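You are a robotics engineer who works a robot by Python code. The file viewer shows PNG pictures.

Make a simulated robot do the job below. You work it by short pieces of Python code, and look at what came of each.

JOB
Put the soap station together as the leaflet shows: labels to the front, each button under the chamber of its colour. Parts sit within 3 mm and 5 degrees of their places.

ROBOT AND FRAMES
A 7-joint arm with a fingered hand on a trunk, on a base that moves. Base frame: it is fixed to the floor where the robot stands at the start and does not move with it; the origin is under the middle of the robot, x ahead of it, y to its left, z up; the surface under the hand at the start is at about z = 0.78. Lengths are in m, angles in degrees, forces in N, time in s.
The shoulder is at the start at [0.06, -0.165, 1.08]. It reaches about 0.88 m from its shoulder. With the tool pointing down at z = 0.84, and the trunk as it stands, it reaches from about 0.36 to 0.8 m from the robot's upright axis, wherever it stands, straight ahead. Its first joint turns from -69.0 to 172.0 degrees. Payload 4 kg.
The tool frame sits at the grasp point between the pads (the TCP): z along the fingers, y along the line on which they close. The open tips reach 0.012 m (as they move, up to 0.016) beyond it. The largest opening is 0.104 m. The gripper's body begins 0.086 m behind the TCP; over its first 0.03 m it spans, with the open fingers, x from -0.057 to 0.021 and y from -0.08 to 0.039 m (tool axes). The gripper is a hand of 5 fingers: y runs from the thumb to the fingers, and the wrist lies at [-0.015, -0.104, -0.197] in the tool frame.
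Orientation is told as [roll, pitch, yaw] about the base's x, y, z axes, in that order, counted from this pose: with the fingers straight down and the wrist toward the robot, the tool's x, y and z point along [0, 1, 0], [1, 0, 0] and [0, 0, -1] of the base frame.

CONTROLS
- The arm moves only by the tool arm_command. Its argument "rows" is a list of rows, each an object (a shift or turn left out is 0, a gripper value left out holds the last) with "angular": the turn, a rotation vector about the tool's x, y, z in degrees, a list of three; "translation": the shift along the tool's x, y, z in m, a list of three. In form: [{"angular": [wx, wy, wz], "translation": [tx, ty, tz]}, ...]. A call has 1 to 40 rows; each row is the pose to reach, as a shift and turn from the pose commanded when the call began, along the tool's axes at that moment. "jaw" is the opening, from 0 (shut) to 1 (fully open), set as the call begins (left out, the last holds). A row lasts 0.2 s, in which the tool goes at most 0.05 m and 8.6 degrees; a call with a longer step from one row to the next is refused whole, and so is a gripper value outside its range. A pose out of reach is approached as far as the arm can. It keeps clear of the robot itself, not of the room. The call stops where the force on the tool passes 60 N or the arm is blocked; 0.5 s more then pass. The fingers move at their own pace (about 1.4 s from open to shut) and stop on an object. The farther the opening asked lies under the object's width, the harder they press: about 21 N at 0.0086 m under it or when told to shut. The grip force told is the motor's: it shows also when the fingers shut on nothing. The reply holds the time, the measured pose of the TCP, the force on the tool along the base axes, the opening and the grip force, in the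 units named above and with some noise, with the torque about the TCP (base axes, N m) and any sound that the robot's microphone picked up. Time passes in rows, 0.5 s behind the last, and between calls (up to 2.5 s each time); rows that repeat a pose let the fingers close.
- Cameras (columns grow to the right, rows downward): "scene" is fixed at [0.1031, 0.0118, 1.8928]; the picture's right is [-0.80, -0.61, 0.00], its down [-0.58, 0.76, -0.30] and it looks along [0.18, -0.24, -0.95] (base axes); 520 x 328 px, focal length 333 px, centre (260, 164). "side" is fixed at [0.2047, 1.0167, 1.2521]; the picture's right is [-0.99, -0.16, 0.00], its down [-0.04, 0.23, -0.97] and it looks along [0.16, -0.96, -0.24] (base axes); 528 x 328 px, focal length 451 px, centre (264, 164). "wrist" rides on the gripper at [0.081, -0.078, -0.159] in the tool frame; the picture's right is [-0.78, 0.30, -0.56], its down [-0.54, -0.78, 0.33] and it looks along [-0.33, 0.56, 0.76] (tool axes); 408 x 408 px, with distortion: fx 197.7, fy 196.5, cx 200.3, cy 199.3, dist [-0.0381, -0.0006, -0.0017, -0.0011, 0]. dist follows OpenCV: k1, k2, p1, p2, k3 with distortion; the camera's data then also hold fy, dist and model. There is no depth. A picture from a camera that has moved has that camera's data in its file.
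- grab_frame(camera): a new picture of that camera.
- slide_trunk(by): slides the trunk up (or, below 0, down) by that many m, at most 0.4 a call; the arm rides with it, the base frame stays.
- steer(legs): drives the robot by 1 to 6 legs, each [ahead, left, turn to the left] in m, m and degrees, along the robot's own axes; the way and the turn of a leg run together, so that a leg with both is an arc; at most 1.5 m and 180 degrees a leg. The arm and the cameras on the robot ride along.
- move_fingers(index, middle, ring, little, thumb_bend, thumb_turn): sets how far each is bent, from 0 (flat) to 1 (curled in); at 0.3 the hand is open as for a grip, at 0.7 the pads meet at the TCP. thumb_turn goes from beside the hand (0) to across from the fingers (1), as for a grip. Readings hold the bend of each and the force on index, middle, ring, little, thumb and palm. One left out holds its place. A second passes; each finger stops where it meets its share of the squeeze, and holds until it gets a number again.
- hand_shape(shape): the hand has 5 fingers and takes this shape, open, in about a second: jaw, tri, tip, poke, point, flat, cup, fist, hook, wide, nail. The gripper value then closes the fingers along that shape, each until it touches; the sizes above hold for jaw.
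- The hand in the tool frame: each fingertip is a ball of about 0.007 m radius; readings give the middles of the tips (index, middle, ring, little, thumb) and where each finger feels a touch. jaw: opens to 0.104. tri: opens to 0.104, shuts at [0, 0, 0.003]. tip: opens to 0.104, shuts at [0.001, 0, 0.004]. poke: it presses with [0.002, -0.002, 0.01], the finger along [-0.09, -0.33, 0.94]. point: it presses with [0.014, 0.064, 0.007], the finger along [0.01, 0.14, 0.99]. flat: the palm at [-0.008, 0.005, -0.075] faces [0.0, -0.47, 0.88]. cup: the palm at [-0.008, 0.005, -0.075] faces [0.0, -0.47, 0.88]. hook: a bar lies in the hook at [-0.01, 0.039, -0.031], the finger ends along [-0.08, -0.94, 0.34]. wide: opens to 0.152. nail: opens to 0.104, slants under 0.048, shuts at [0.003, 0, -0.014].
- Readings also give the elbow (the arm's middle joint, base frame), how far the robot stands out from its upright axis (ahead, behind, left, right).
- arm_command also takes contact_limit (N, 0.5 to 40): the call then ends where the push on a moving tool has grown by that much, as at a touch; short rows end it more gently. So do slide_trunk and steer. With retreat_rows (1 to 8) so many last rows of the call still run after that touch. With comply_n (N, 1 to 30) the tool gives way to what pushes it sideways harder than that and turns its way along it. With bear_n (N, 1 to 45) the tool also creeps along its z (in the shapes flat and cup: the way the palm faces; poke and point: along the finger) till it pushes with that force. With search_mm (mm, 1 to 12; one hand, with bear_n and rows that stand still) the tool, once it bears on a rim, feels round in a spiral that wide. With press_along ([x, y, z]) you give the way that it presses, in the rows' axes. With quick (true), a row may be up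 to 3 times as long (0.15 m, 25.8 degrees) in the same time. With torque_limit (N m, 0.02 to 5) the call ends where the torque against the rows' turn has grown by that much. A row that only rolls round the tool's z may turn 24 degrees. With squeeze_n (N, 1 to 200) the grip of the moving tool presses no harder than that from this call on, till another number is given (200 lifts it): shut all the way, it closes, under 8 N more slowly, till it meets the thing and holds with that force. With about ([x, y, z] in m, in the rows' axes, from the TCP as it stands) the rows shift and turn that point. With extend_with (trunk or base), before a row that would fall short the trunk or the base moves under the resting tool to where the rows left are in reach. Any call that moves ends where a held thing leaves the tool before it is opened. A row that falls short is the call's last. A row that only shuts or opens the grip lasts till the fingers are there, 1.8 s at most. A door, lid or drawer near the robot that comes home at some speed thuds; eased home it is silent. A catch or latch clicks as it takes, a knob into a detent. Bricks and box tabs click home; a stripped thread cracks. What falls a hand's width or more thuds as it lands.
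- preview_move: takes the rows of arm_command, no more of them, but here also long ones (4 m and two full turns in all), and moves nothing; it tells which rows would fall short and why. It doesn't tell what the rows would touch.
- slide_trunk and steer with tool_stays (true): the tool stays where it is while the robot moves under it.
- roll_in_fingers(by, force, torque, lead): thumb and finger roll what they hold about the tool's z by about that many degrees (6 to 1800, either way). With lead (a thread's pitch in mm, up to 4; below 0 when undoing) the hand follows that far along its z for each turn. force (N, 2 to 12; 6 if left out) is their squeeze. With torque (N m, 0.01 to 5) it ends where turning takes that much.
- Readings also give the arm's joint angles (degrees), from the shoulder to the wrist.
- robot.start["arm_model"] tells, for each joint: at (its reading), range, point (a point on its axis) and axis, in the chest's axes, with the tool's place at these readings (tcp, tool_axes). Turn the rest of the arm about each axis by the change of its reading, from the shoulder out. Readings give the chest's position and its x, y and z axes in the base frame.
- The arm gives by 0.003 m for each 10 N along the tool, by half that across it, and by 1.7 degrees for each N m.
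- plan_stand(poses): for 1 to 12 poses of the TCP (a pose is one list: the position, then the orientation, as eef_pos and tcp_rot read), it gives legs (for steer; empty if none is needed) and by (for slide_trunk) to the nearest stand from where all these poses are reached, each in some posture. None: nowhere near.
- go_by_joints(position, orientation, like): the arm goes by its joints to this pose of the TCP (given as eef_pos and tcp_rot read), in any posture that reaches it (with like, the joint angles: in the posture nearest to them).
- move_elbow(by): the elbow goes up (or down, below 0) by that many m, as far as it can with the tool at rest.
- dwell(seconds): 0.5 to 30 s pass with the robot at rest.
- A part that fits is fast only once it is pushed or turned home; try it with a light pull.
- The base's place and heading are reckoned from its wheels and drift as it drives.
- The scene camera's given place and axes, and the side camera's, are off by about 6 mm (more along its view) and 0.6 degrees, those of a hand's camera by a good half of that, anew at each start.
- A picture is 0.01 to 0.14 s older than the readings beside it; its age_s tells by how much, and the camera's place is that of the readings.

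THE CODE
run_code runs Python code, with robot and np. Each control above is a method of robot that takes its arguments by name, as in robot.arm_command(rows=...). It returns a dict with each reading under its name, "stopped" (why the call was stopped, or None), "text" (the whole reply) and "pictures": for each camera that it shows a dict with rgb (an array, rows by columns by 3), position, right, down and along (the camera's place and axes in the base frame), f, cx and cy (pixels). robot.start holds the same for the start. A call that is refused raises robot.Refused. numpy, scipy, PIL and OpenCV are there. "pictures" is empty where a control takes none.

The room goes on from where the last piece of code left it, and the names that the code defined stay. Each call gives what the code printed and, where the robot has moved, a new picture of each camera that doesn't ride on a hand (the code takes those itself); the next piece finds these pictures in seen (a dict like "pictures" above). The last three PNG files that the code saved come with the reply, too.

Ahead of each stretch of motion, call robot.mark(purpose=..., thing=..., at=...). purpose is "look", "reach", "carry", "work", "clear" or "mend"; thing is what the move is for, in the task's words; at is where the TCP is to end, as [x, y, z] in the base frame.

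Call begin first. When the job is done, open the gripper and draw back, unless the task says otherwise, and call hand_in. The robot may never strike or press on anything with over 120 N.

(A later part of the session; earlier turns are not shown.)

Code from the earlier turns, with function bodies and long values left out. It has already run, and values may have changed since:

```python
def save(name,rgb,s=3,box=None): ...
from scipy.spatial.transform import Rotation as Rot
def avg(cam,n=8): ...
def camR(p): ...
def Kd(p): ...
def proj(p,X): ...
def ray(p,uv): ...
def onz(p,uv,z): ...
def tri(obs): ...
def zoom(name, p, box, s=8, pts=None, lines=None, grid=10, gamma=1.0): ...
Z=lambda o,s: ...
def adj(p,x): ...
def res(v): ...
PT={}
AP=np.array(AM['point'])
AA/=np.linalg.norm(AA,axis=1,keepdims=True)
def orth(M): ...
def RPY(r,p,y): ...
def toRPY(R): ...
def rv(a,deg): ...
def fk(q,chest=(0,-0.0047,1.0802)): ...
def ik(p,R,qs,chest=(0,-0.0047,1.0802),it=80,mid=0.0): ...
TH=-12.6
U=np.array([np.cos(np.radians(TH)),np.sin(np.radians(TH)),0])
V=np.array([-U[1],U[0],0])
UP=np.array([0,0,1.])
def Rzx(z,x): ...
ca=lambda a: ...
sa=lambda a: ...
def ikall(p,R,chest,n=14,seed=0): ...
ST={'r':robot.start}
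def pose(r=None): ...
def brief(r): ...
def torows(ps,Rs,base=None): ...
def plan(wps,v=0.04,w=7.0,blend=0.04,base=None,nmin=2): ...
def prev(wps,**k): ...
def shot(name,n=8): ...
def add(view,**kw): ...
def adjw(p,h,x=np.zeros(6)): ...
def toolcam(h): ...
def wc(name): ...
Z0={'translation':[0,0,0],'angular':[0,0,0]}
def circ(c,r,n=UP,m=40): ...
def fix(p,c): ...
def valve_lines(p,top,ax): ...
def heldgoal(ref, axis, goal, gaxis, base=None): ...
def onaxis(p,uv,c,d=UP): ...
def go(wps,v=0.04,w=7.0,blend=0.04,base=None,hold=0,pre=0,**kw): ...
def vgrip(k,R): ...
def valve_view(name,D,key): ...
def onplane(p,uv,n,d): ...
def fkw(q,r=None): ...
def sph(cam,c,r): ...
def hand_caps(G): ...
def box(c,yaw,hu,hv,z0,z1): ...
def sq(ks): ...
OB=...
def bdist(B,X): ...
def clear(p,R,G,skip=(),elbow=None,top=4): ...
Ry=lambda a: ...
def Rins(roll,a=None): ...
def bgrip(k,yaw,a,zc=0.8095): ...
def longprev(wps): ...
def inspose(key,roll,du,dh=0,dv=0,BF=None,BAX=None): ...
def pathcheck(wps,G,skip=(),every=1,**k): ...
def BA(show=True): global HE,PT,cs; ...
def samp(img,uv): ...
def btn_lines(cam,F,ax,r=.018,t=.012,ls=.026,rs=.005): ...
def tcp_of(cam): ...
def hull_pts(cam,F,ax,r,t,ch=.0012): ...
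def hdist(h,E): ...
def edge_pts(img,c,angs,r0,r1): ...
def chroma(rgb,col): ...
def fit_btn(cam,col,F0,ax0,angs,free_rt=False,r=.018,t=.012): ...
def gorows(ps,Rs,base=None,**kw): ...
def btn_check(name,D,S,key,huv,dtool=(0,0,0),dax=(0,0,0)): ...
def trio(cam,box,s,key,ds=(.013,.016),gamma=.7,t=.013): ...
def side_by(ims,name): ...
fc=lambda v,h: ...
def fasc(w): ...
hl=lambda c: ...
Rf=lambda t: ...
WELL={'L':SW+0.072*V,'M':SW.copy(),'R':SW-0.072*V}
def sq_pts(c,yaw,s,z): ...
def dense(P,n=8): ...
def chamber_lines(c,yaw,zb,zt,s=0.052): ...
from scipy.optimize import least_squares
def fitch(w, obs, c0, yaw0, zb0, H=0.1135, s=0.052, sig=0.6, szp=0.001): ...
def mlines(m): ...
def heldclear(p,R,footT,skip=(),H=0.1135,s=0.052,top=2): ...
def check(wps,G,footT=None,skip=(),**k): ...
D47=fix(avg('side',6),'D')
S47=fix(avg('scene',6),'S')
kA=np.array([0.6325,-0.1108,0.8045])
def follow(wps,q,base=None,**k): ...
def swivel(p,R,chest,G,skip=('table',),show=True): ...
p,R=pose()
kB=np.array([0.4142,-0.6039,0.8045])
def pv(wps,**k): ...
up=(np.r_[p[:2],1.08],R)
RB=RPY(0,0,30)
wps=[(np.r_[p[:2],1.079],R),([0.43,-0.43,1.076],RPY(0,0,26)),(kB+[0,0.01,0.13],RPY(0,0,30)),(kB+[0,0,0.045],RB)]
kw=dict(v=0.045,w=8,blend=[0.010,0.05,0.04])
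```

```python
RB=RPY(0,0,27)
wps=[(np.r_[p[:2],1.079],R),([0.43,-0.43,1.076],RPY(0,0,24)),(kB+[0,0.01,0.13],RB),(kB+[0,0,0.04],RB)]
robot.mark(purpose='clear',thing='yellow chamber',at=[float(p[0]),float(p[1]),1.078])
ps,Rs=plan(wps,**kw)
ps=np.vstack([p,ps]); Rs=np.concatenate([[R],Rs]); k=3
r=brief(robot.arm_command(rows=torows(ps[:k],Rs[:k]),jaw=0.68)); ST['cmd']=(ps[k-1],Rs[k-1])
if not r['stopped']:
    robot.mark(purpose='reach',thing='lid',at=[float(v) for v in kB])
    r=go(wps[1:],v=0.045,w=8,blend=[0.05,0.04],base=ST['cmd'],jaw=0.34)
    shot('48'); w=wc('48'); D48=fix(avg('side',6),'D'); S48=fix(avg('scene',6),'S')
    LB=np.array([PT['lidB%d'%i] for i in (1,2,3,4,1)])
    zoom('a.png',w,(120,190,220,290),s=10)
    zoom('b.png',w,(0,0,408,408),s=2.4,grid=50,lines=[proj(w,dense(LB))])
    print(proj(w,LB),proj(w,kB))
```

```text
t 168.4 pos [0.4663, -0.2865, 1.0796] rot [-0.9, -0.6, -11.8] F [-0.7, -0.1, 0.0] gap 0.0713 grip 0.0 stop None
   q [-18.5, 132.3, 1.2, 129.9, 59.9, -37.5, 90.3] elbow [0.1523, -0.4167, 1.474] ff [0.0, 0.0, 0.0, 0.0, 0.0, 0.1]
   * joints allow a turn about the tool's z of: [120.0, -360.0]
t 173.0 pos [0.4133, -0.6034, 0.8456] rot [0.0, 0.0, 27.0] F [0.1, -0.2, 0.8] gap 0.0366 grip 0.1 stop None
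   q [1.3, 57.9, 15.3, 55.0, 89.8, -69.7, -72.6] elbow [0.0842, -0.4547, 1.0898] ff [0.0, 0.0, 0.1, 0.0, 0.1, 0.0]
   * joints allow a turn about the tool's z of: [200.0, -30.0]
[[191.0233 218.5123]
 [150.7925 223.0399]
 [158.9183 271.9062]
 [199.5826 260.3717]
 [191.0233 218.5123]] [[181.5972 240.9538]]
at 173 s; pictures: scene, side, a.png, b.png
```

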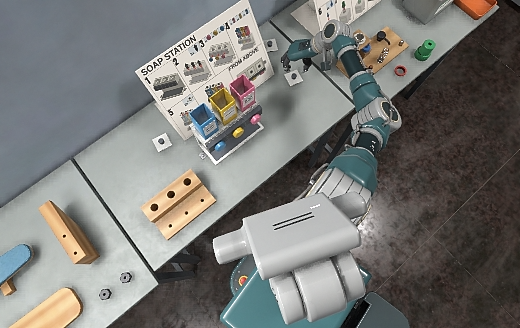

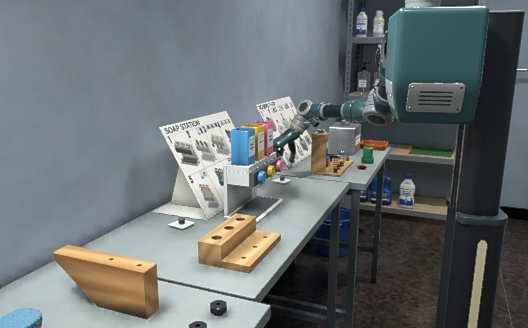

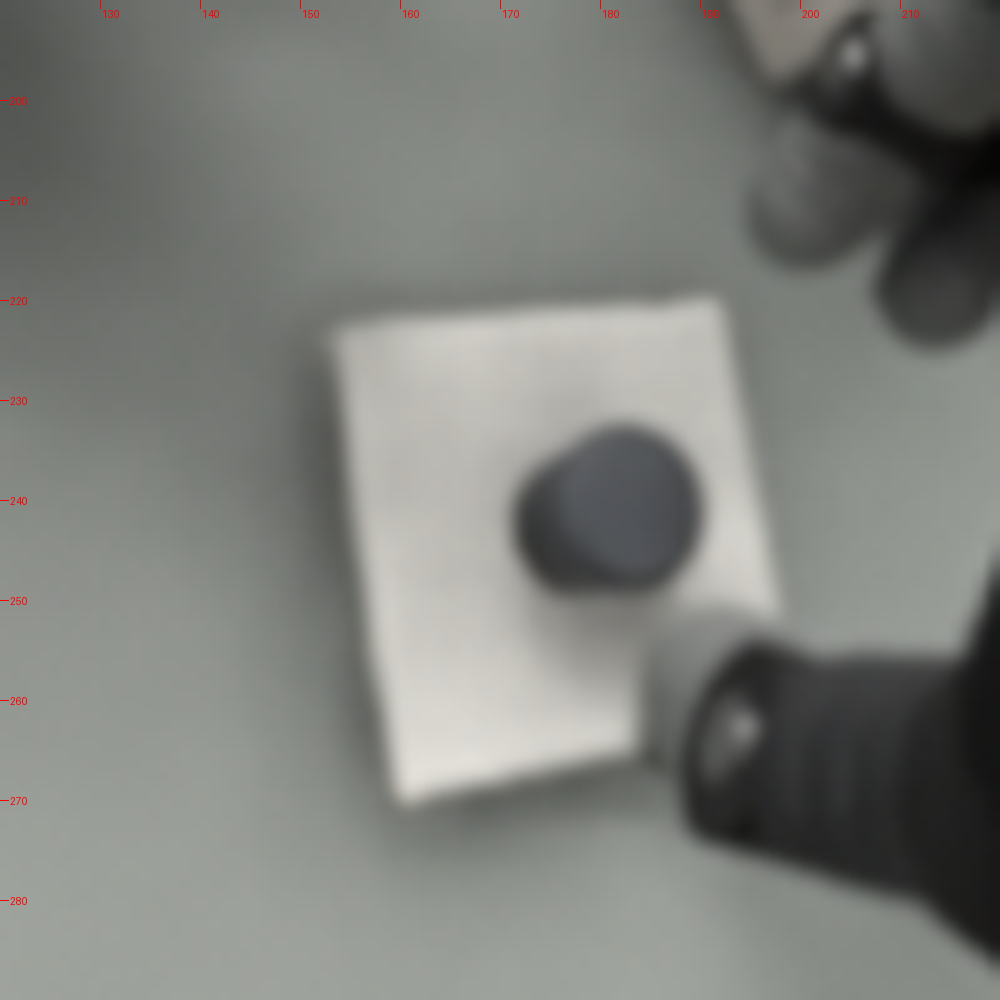

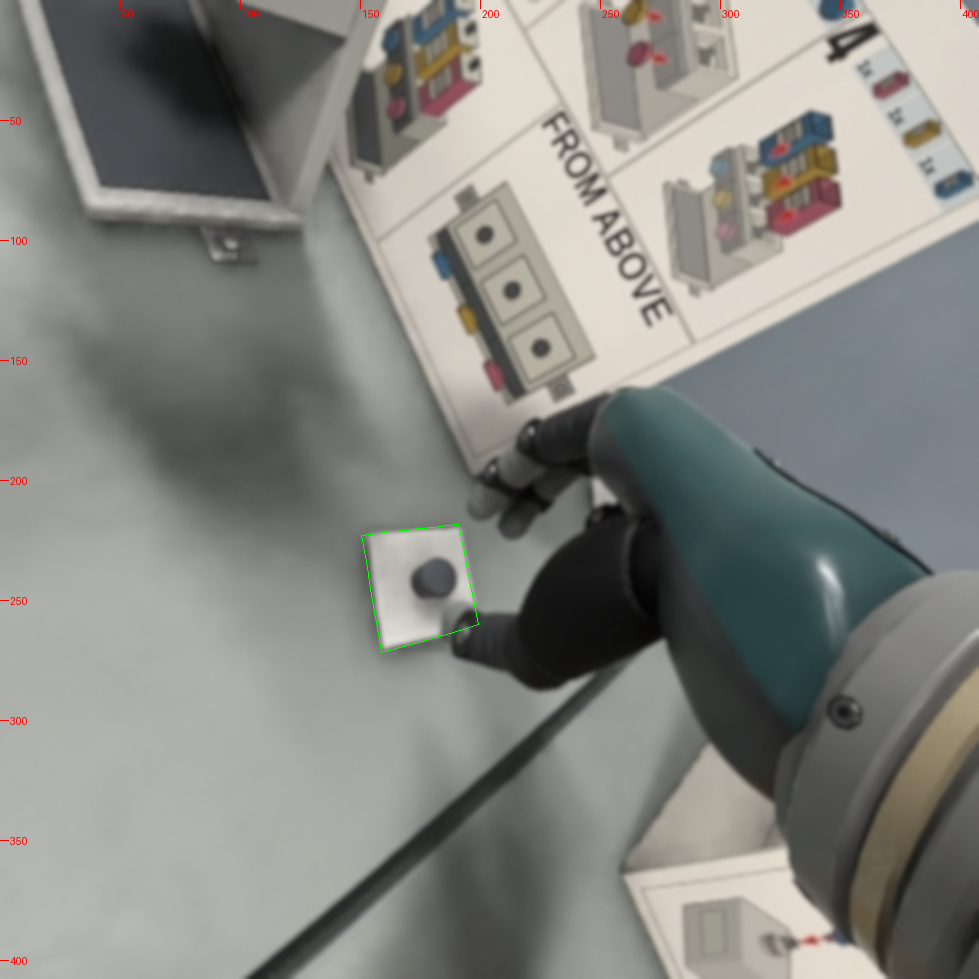

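```python
def lidmodel(x):
    # x: cx,cy,zplate,yaw,size,knob h,knob r
    c=sq_pts(x[:2],x[3],x[4],x[2]); top=np.r_[x[:2],x[2]+x[5]]
    an=np.linspace(0,2*np.pi,25); ring=np.c_[np.cos(an),np.sin(an),0*an]*x[6]
    return c,top,[dense(c),top+ring,np.r_[x[:2],x[2]]+ring]
def fitlid(views,x0,pri):
    def res(x):
        c,top,_=lidmodel(x); r=[]
        for cam,obs,sg in views:
            for k,uv in obs.items(): r+=list((np.ravel(proj(cam,top if k=='k' else c[k]))-uv)/sg)
        return np.r_[r,(x-x0)/pri]
    o=least_squares(res,x0,x_scale=[.001,.001,.001,1,.001,.001,.001]); print('lid',np.round(o.x,4),'res',np.round(o.fun[:-7],1)); return o.x
xB=fitlid([(w,{0:(192,219.7),1:(153.2,222.6),2:(159.8,270.3),'k':(182.7,240.6)},0.4)],np.array([0.4142,-0.6039,0.7915,-27,0.052,0.014,0.009]),np.array([.01,.01,.001,10,.003,.003,.0001]))
zoom('a.png',w,(140,205,210,285),s=11,lines=[proj(w,l) for l in lidmodel(xB)[2]])
ims=[]
for cam,hw,s_ in ((D47,14,16),(S47,14,16),(wc('47'),20,11)):
    c=np.ravel(proj(cam,np.r_[xB[:2],0.795])); bx=(int(c[0]-hw),int(c[1]-hw),int(c[0]+hw),int(c[1]+hw))
    ims+= [zoom(None,cam,bx,s=s_,lines=[proj(cam,l) for l in lidmodel(xB)[2]])]
side_by(ims,'b.png')
xA=np.array([0.633,-0.1112,0.7915,-22,xB[4],xB[5],0.009]); ims=[]
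for cam,hw,s_ in ((D47,16,14),(S47,14,16),(wc('47'),26,8.6)):
    c=np.ravel(proj(cam,np.r_[xA[:2],0.795])); bx=(int(c[0]-hw),int(c[1]-hw),int(c[0]+hw),int(c[1]+hw))
    ims+= [zoom(None,cam,bx,s=s_,lines=[proj(cam,l) for l in lidmodel(xA)[2]])]
side_by(ims,'c.png')
```

```text
lid [  0.4154  -0.6045   0.7915 -28.56     0.0534   0.0133   0.009 ] res [-0.1  0.1 -0.2 -0.1  0.1 -0.2  0.2  0.3]
at 173 s; pictures: a.png, b.png, c.png
```

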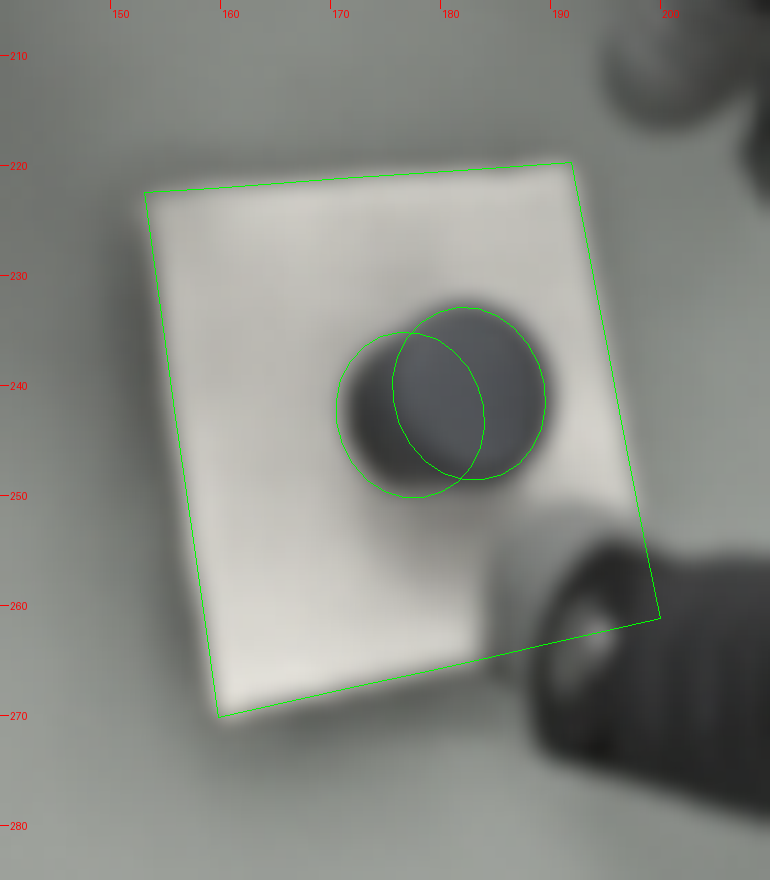

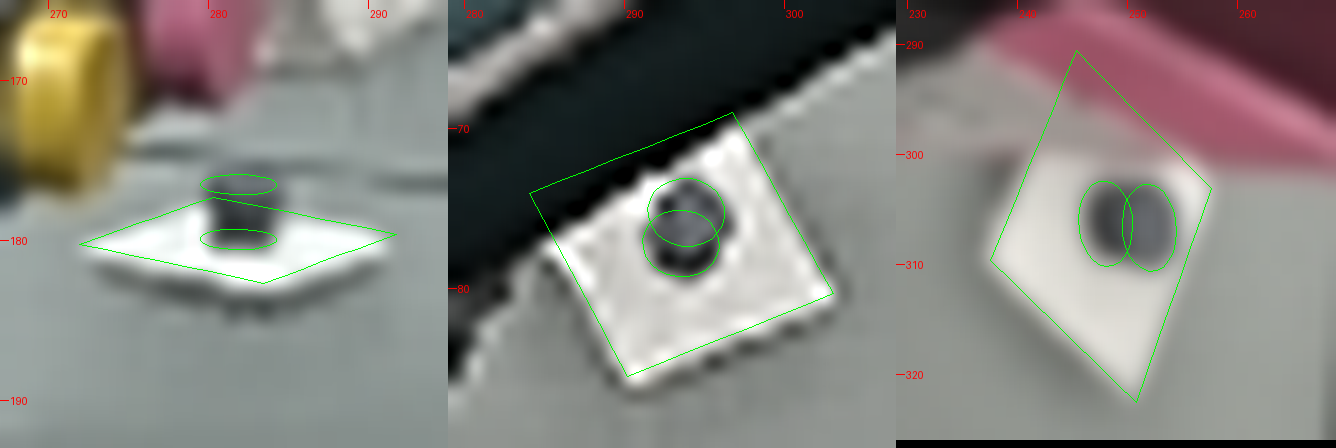

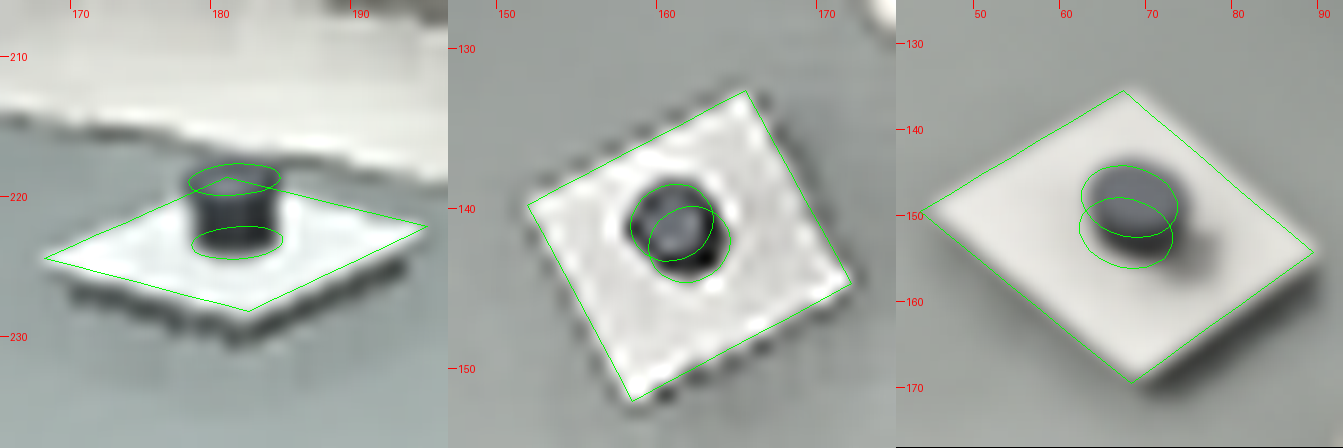

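```python
print(ST['r']['fingertips'])
pg=np.r_[xB[:2],0.8038]
r=go([(pg,RB)],v=0.012,w=3,contact_limit=3)
print(r['fingertips'])
if not r['stopped']:
    r=brief(robot.arm_command(rows=[Z0],jaw=0.0,squeeze_n=12))
    print(r['fingertips'])
shot('49'); w=wc('49')
zoom('a.png',w,(145,185,245,285),s=10,lines=[proj(w,l) for l in lidmodel(xB)[2]])
```

```text
[[0.0076, 0.0242, 0.0051], [-0.009, 0.0254, 0.0041], [-0.0254, -0.0065, -0.0557], [-0.0365, -0.0081, -0.0619], [-0.0004, -0.0249, 0.0033]]
t 175.1 pos [0.4154, -0.6045, 0.8042] rot [0.0, 0.0, 27.0] F [0.2, 0.1, -0.2] gap 0.0366 grip 0.1 stop None
   q [7.3, 54.6, 11.8, 46.4, 88.2, -68.2, -79.2] elbow [0.1042, -0.4428, 1.0782] ff [0.0, 0.0, 0.0, 0.0, 0.1, 0.0]
   * joints allow a turn about the tool's z of: [190.0, -20.0]
[[0.0076, 0.0242, 0.0051], [-0.009, 0.0254, 0.0041], [-0.0254, -0.0065, -0.0557], [-0.0365, -0.0081, -0.0619], [-0.0004, -0.0249, 0.0033]]
t 177.0 pos [0.4153, -0.6046, 0.8043] rot [0.0, 0.0, 27.0] F [-0.6, -0.1, -0.3] gap 0.0141 grip 9.7 stop None
   q [7.2, 54.6, 11.8, 46.4, 88.2, -68.2, -79.2] elbow [0.1042, -0.4428, 1.0782] ff [4.0, 3.0, 0.0, 0.0, 6.9, 0.0]
   * mean force: [0.14, -0.01, 0.22]
   * touch: [[0.0062, 0.0087, 0.0031], [-0.0048, 0.0077, 0.0024], -, -, [0.0006, -0.0084, 0.0016]]
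   * joints allow a turn about the tool's z of: [190.0, -20.0]
[[0.0086, 0.0131, 0.0039], [-0.0093, 0.0121, 0.0042], [-0.0236, -0.0075, -0.0601], [-0.036, -0.008, -0.0657], [0.0, -0.0145, 0.0023]]
at 177 s; pictures: scene, side, a.png
```

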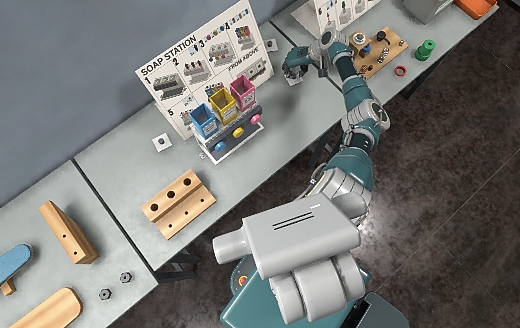

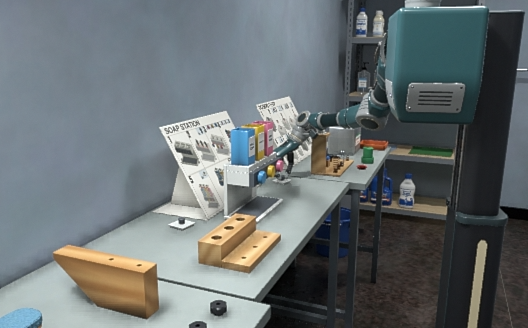

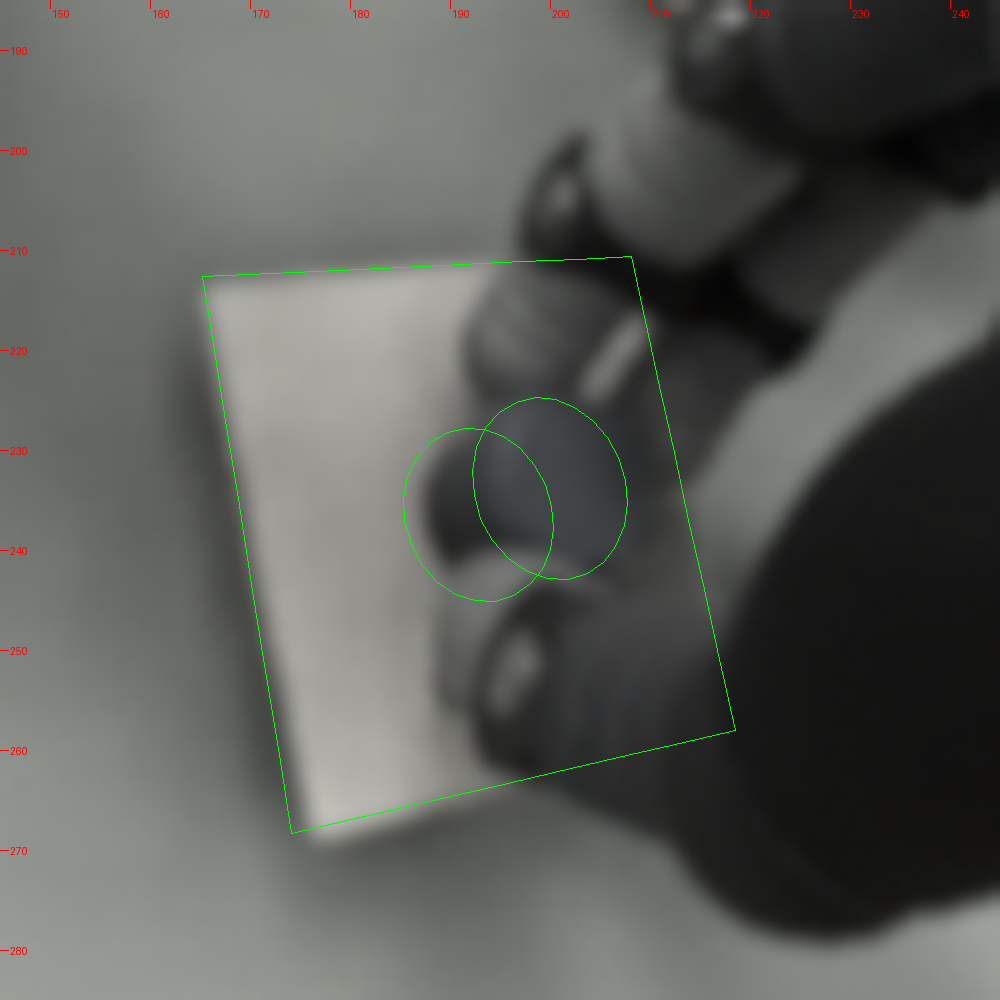

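```python
p,R=pose()
x=fitlid([(w,{1:(165.3,212.0),2:(175.8,269.6),'k':(201.0,234.0)},0.4)],np.array([xB[0],xB[1],0.7915,-28.5,0.0534,0.0133,0.009]),np.array([.005,.005,.0005,10,.0005,.0005,.0001]))
lidT=R.T@(np.r_[x[:2],x[2]]-p); dyaw=x[3]-27; print(lidT,dyaw)
RM=RPY(0,0,TH-dyaw); pM=np.r_[WELL['M'][:2]+0.0005*U[:2],1.0455+0.003+0.02]-RM@lidT; print(pM,TH-dyaw)
wps=[(p+[0,0,0.04],R),([0.40,-0.52,1.02],RPY(0,0,33)),([0.43,-0.44,1.10],RPY(0,0,38)),(pM+[0,0,0.018],RM),(pM,RM)]
kw=dict(v=0.045,w=8,blend=[0.03,0.05,0.04,0.018])
def lidclear(p,R): 
    P=np.array([p+R@(lidT+[a,b,0.01]) for a in np.linspace(-.036,.036,5) for b in np.linspace(-.036,.036,5)])
    return sorted((round(float(bdist(B,P).min())*1000,1),o) for o,B in OB.items())[:1]
check(wps,0.016,None,**kw)
print([lidclear(a,b) for a,b in zip(*plan(wps,**kw))])
```

```text
lid [  0.4162  -0.6051   0.7918 -27.5046   0.0543   0.0132   0.009 ] res [ 0.3  1.8 -0.7 -0.9  0.2 -0.6]
[-0.0009  0.0006  0.0125] -54.50455394138162
[ 0.4616 -0.2806  1.081 ] 41.90455394138162
0 [ 0.415 -0.605  0.822] 27 [  7.  55.  13.  48.  88. -70. -77.] 0.0 0.618 [(27.8, 'th1', 'table')] 
1 [ 0.414 -0.598  0.856] 27 [  1.  57.  17.  56.  88. -71. -71.] 0.0 0.6 [(62.0, 'th1', 'table')] 
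2 [ 0.411 -0.58   0.896] 29 [ -6.  59.  22.  67.  90. -73. -65.] 0.0 0.573 [(86.1, 'mid2', 'leaf')] 
3 [ 0.407 -0.561  0.935] 30 [-11.  61.  28.  75.  90. -76. -59.] 0.0 0.547 [(111.7, 'mid2', 'leaf')] 
4 [ 0.404 -0.542  0.974] 31 [-15.  62.  34.  82.  90. -79. -54.] 0.0 0.523 [(126.2, 'palmI', 'pink')] 
5 [ 0.404 -0.52   1.012] 33 [-16.  63.  37.  88.  91. -82. -49.] 0.0 0.502 [(107.9, 'idx3', 'pink')] 
6 [ 0.41  -0.493  1.046] 35 [-15.  65.  38.  93.  92. -84. -44.] 0.0 0.483 [(87.8, 'idx2', 'pink')] 
7 [ 0.421 -0.464  1.076] 37 [-12.  69.  35.  97.  95. -85. -39.] 0.0 0.468 [(68.1, 'idx2', 'pink')] 
8 [ 0.432 -0.427  1.097] 38 [ -9.  72.  31. 101.  97. -82. -33.] 0.0 0.451 [(50.6, 'idx1', 'pink')] 
9 [ 0.441 -0.384  1.1  ] 39 [ -6.  75.  24. 106.  98. -78. -28.] 0.0 0.429 [(43.3, 'idx1', 'pink')] 
10 [ 0.45  -0.341  1.099] 40 [ -1.  81.  13. 110. 100. -69. -22.] 0.0 0.409 [(42.9, 'th1', 'pink')] 
11 [ 0.457 -0.304  1.099] 41 [ 19.  80.  -7. 114.  96. -70. -16.] 0.0 0.395 [(42.8, 'idx1', 'yel')] 
12 [ 0.461 -0.281  1.093] 42 [ 26.  76. -13. 115.  92. -71. -13.] 0.0 0.387 [(36.9, 'th1', 'yel')] 
13 [ 0.462 -0.281  1.081] 42 [ 24.  76. -14. 115.  92. -69. -13.] 0.0 0.386 [(24.5, 'th1', 'yel')] 
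every row is in reach
fingertips at the last pose, as now bent (base frame): [[0.466, -0.265, 1.075], [0.477, -0.279, 1.075], [0.473, -0.303, 1.139], [0.48, -0.312, 1.144], [0.451, -0.29, 1.076]]
[[(16.3, 'table')], [(49.0, 'leaf')], [(60.6, 'leaf')], [(81.8, 'leaf')], [(107.5, 'leaf')], [(97.8, 'pink')], [(70.2, 'pink')], [(39.5, 'pink')], [(28.5, 'pink')], [(31.6, 'pink')], [(31.4, 'pink')], [(31.1, 'pink')], [(25.4, 'blue')], [(13.0, 'blue')]]
at 177 s; pictures: scene, side
```

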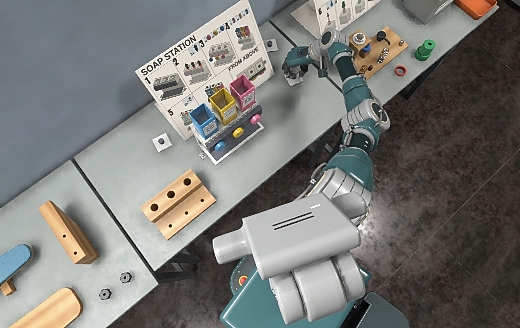

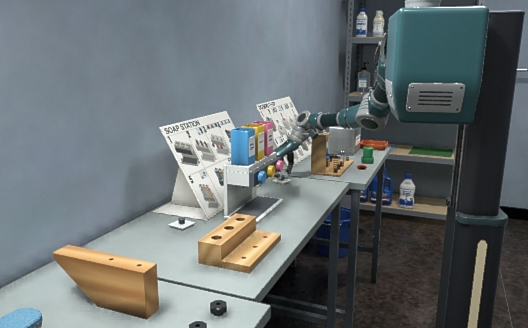

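```python
robot.mark(purpose='carry',thing='lid',at=[float(pM[0]),float(pM[1]),1.061])
r=go(wps,**kw)
shot('50'); w=wc('50'); D50=fix(avg('side',6),'D'); S50=fix(avg('scene',6),'S')
zoom('a.png',w,(130,175,240,295),s=9)
zoom('b.png',D50,(228,105,283,150),s=16)
zoom('c.png',S50,(195,70,250,125),s=15)
```

```text
t 180.9 pos [0.461, -0.2807, 1.0763] rot [0.0, 0.0, 41.7] F [0.7, 0.3, 1.2] gap 0.014 grip 11.6 stop None
   q [-24.2, 101.4, 19.7, 116.1, 107.0, -45.3, -16.6] elbow [0.1058, -0.4953, 1.3249] ff [6.0, 4.4, 0.1, 0.0, 10.0, 0.0]
   * touch: [[0.006, 0.0094, 0.0034], [-0.0057, 0.0077, 0.0031], -, -, [0.0009, -0.0085, 0.0019]]
   * joints allow a turn about the tool's z of: [170.0, -170.0]
at 181 s; pictures: scene, side, a.png, b.png, c.png
```

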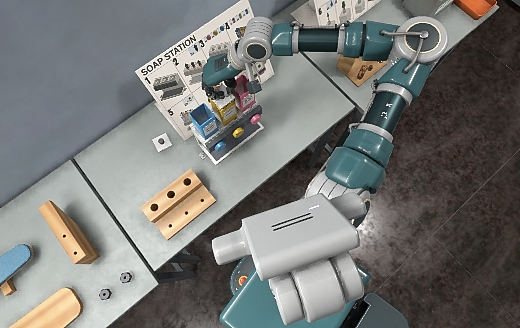

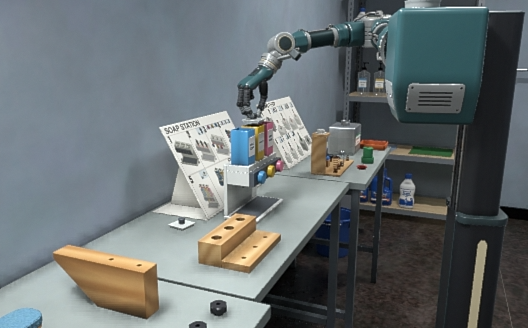

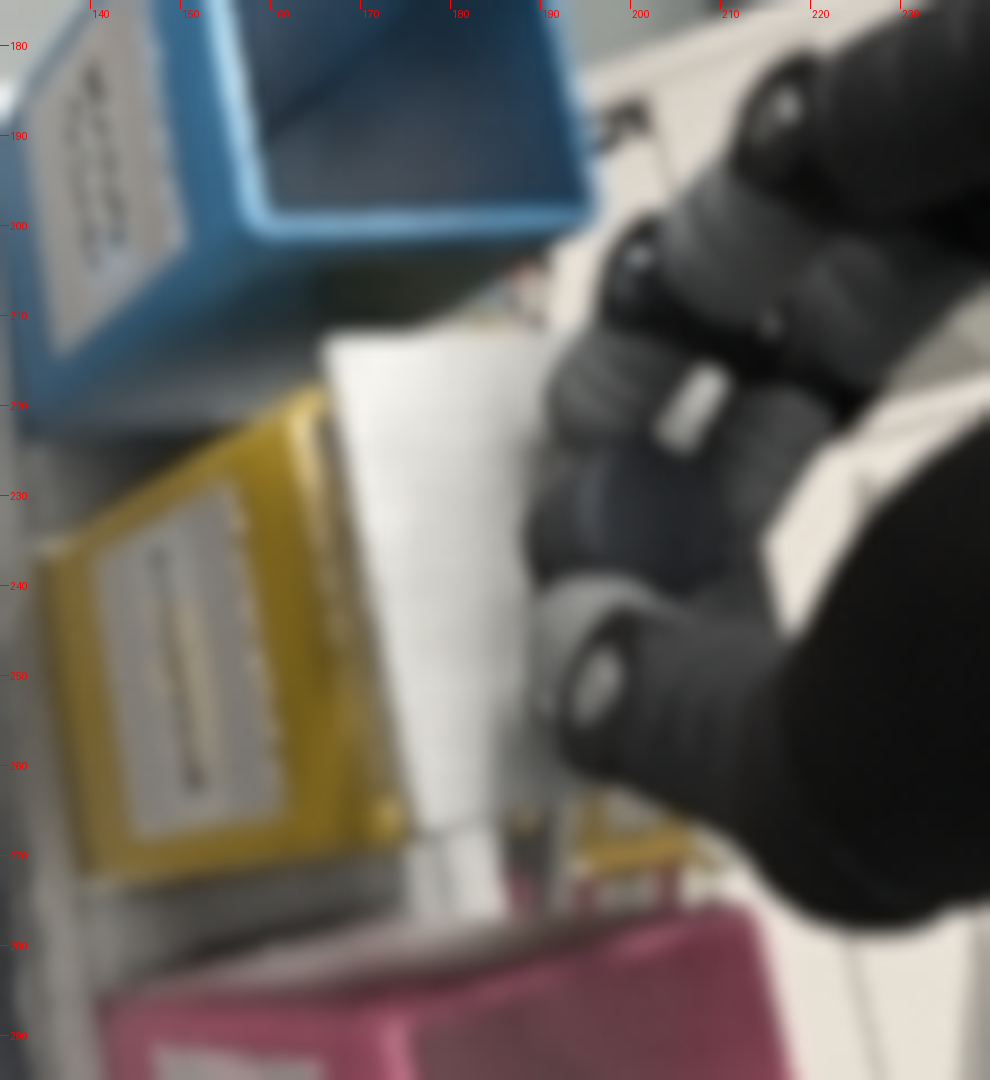

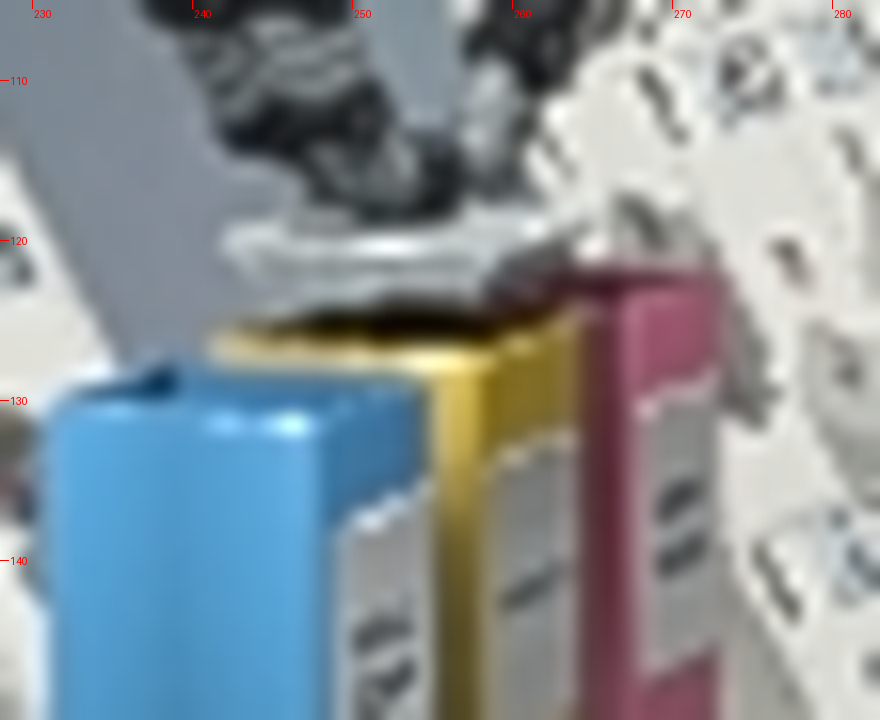

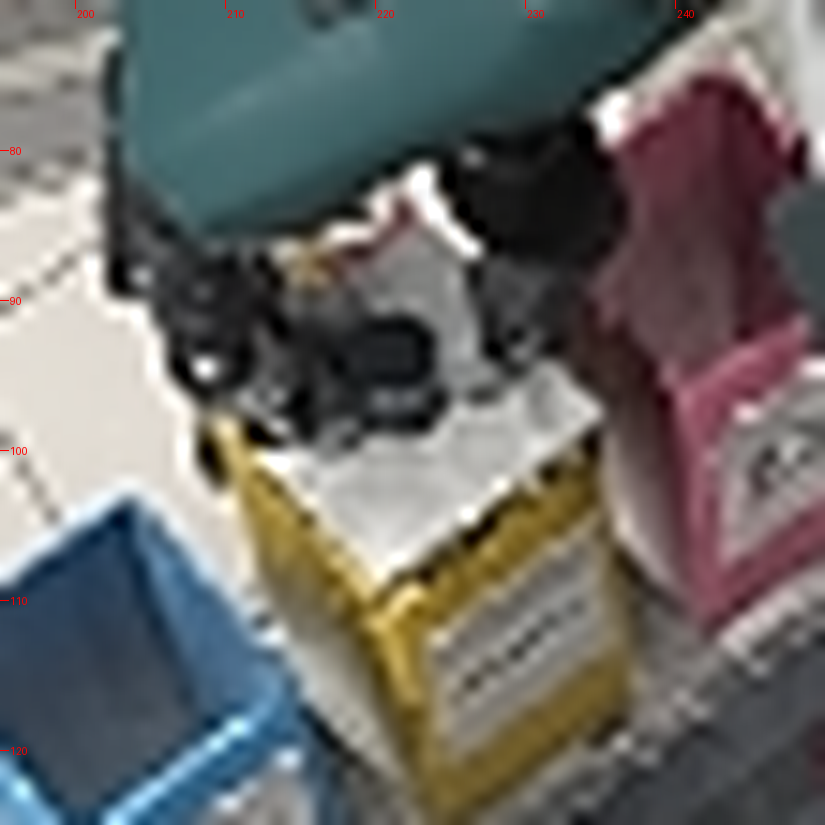

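```python
def plate(x,s):
    Rm=Rot.from_rotvec(np.radians([x[3],x[4],0])).as_matrix()@rv(UP,x[5])
    return np.array([x[:3]+Rm@[a*s/2,b*s/2,0] for a,b in [(1,1),(-1,1),(-1,-1),(1,-1),(1,1)]]),x[:3]+Rm@[0,0,0.0135],Rm
def fitplate(views,x0,pri,s,edges=()):
    def res(x):
        c,top,_=plate(x,s); r=[]
        for cam,obs,sg in views:
            for k,uv in obs.items():
                if isinstance(k,tuple):
                    A,B=proj(cam,dense(c[[k[0],k[1]]],8))[[1,-2]]; n=np.array([B[1]-A[1],A[0]-B[0]]); n/=np.linalg.norm(n)
                    r+=[float((np.array(q)-A)@n/sg) for q in uv]
                else: r+=list((np.ravel(proj(cam,top if k=='k' else c[k]))-uv)/sg)
        return np.r_[r,(x-x0)/pri]
    o=least_squares(res,x0,x_scale=[.001,.001,.001,1,1,1]); d=o.x[:3]-np.r_[x0[:2],0]
    print(np.round(o.x,4),'res',np.round(o.fun[:-6],1)); return o.x
def uv_(x,k): d=x[:3]-WELL[k]; return np.round([d@U*1000,d@V*1000],1)
p,R=pose()
pr=np.array([.01,.01,.0003,.1,.1,3])
xc=fitplate([(w,{1:(162.2,219.0),2:(170.9,269.8)},0.5)],np.r_[WELL['M'][:2],1.0455,0,0,TH],pr,0.052); print('yellow',uv_(xc,'M'))
xb=fitplate([(w,{2:(157.2,201.8),3:(196.9,200.4)},0.5)],np.r_[WELL['L'][:2],1.0455,0,0,TH],pr,0.052); print('blue',uv_(xb,'L'))
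xp=fitplate([(w,{1:(172.3,287.0),0:(212.8,274.8)},0.5)],np.r_[WELL['R'][:2],1.0455,0,0,TH],pr,0.052); print('pink',uv_(xp,'R'))
x0=np.r_[p[:2],p[2]-0.0125,0,0,TH]
wo={1:(165.7,212.3),2:(175.9,268.3),(3,0):[(214.5,235.5),(217.3,245.5)],(0,1):[(188,211.6)],'k':(202,233)}
xl=fitplate([(w,wo,0.5)],x0,np.array([.01,.01,.0007,3,3,5]),0.0534); print('lid',uv_(xl,'M'))
lines=lambda cam:[proj(cam,dense(plate(xl,0.0534)[0])),proj(cam,dense(plate(xc,0.052)[0]))]
zoom('a.png',w,(130,175,240,295),s=9,lines=lines(w))
zoom('b.png',D50,(228,105,283,150),s=16,lines=lines(D50))
zoom('c.png',S50,(195,70,250,125),s=15,lines=lines(S50))
```

```text
[  0.4655  -0.2836   1.0456   0.0027   0.0025 -12.8778] res [ 0.1  1.3 -0.3 -1.1]
yellow [ 3.8 -2. ]
[  0.4796  -0.2123   1.0455  -0.0025  -0.0052 -12.6598] res [ 0.6 -0.1 -0.8  0.2]
blue [ 2.1 -1.4]
[  0.4481  -0.3505   1.0455   0.       0.0034 -13.3971] res [-0.3  0.1  0.4 -0.1]
pink [1.5 0.9]
[  0.4632  -0.2813   1.0644  -0.3127  -0.1369 -12.8189] res [ 1.   1.2  0.5 -1.   0.2 -0.6  0.4 -1.5  0.3]
lid [ 1.1 -0.3]
at 181 s; pictures: a.png, b.png, c.png
```

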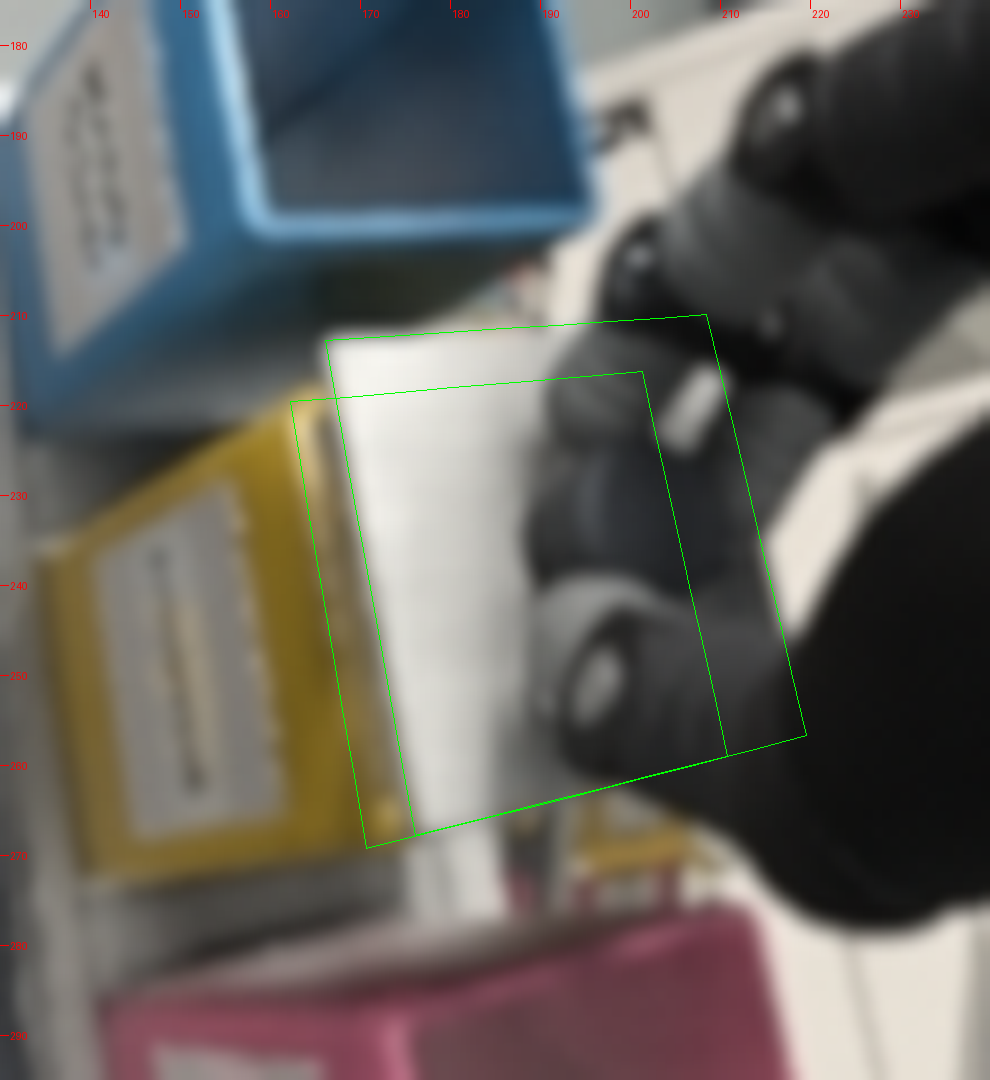

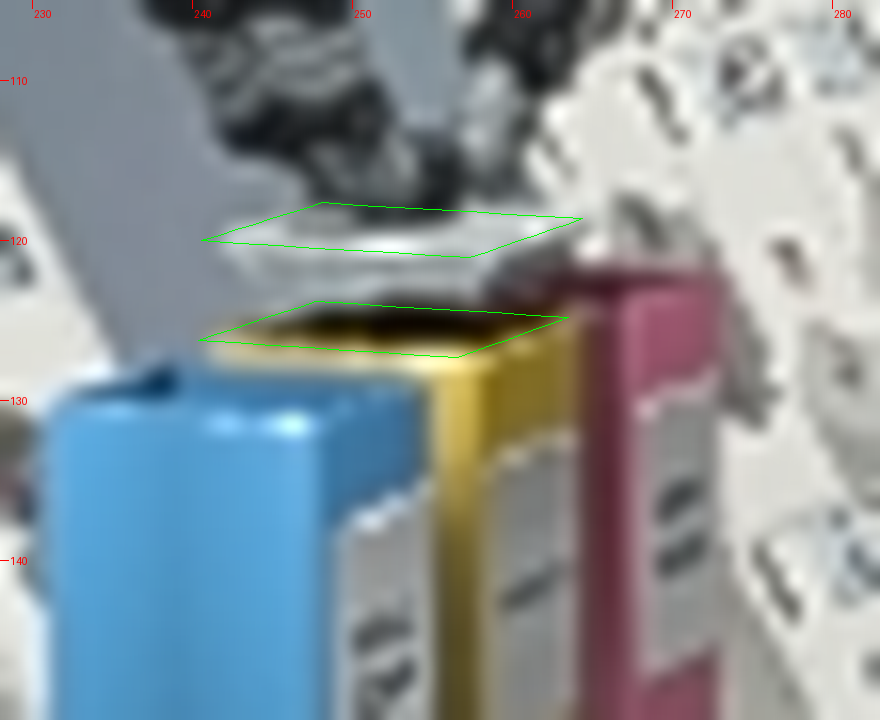

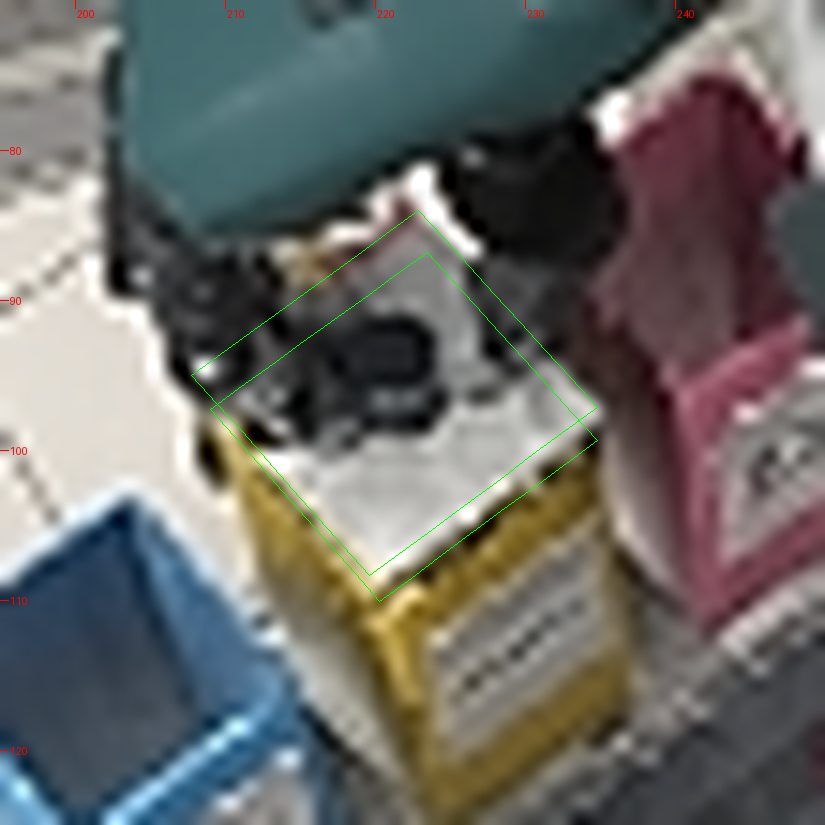

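```python
p,R=pose()
pg=p+0.0024*U-0.0014*V
r=go([(pg+[0,0,-0.004],R),(pg+[0,0,-0.022],R)],v=0.003,w=1.0,blend=0.002,contact_limit=6)
print(r['text'].split('\n')[-2:])
shot('51'); w=wc('51'); D51=fix(avg('side',6),'D'); S51=fix(avg('scene',6),'S')
zoom('a.png',w,(130,175,240,295),s=9)
zoom('b.png',D51,(228,105,283,150),s=16)
zoom('c.png',S51,(195,70,250,125),s=15)
```

```text
t 183.4 pos [0.4645, -0.2826, 1.0616] rot [0.0, 0.0, 41.7] F [0.0, -0.4, 1.7] gap 0.0135 grip 12.1 stop stopped in row 10: the force on the tool changed by as much as was asked; the commanded pose now lies on the row's line, as far along as the tool got
   q [-27.4, 102.5, 19.4, 115.3, 107.2, -41.9, -17.8] elbow [0.1111, -0.4951, 1.327] ff [6.0, 5.0, 0.1, 0.1, 10.6, 0.0]
   * touch: [[0.0058, 0.0094, 0.0035], [-0.0063, 0.0073, 0.0033], -, -, [-0.0001, -0.0092, 0.0025]]
   * joints allow a turn about the tool's z of: [170.0, -170.0]
   * heard: snap
['heard: snap', "stopped in row 10: the force on the tool changed by as much as was asked; the commanded pose now lies on the row's line, as far along as the tool got"]
at 183 s; pictures: scene, side, a.png, b.png, c.png
```

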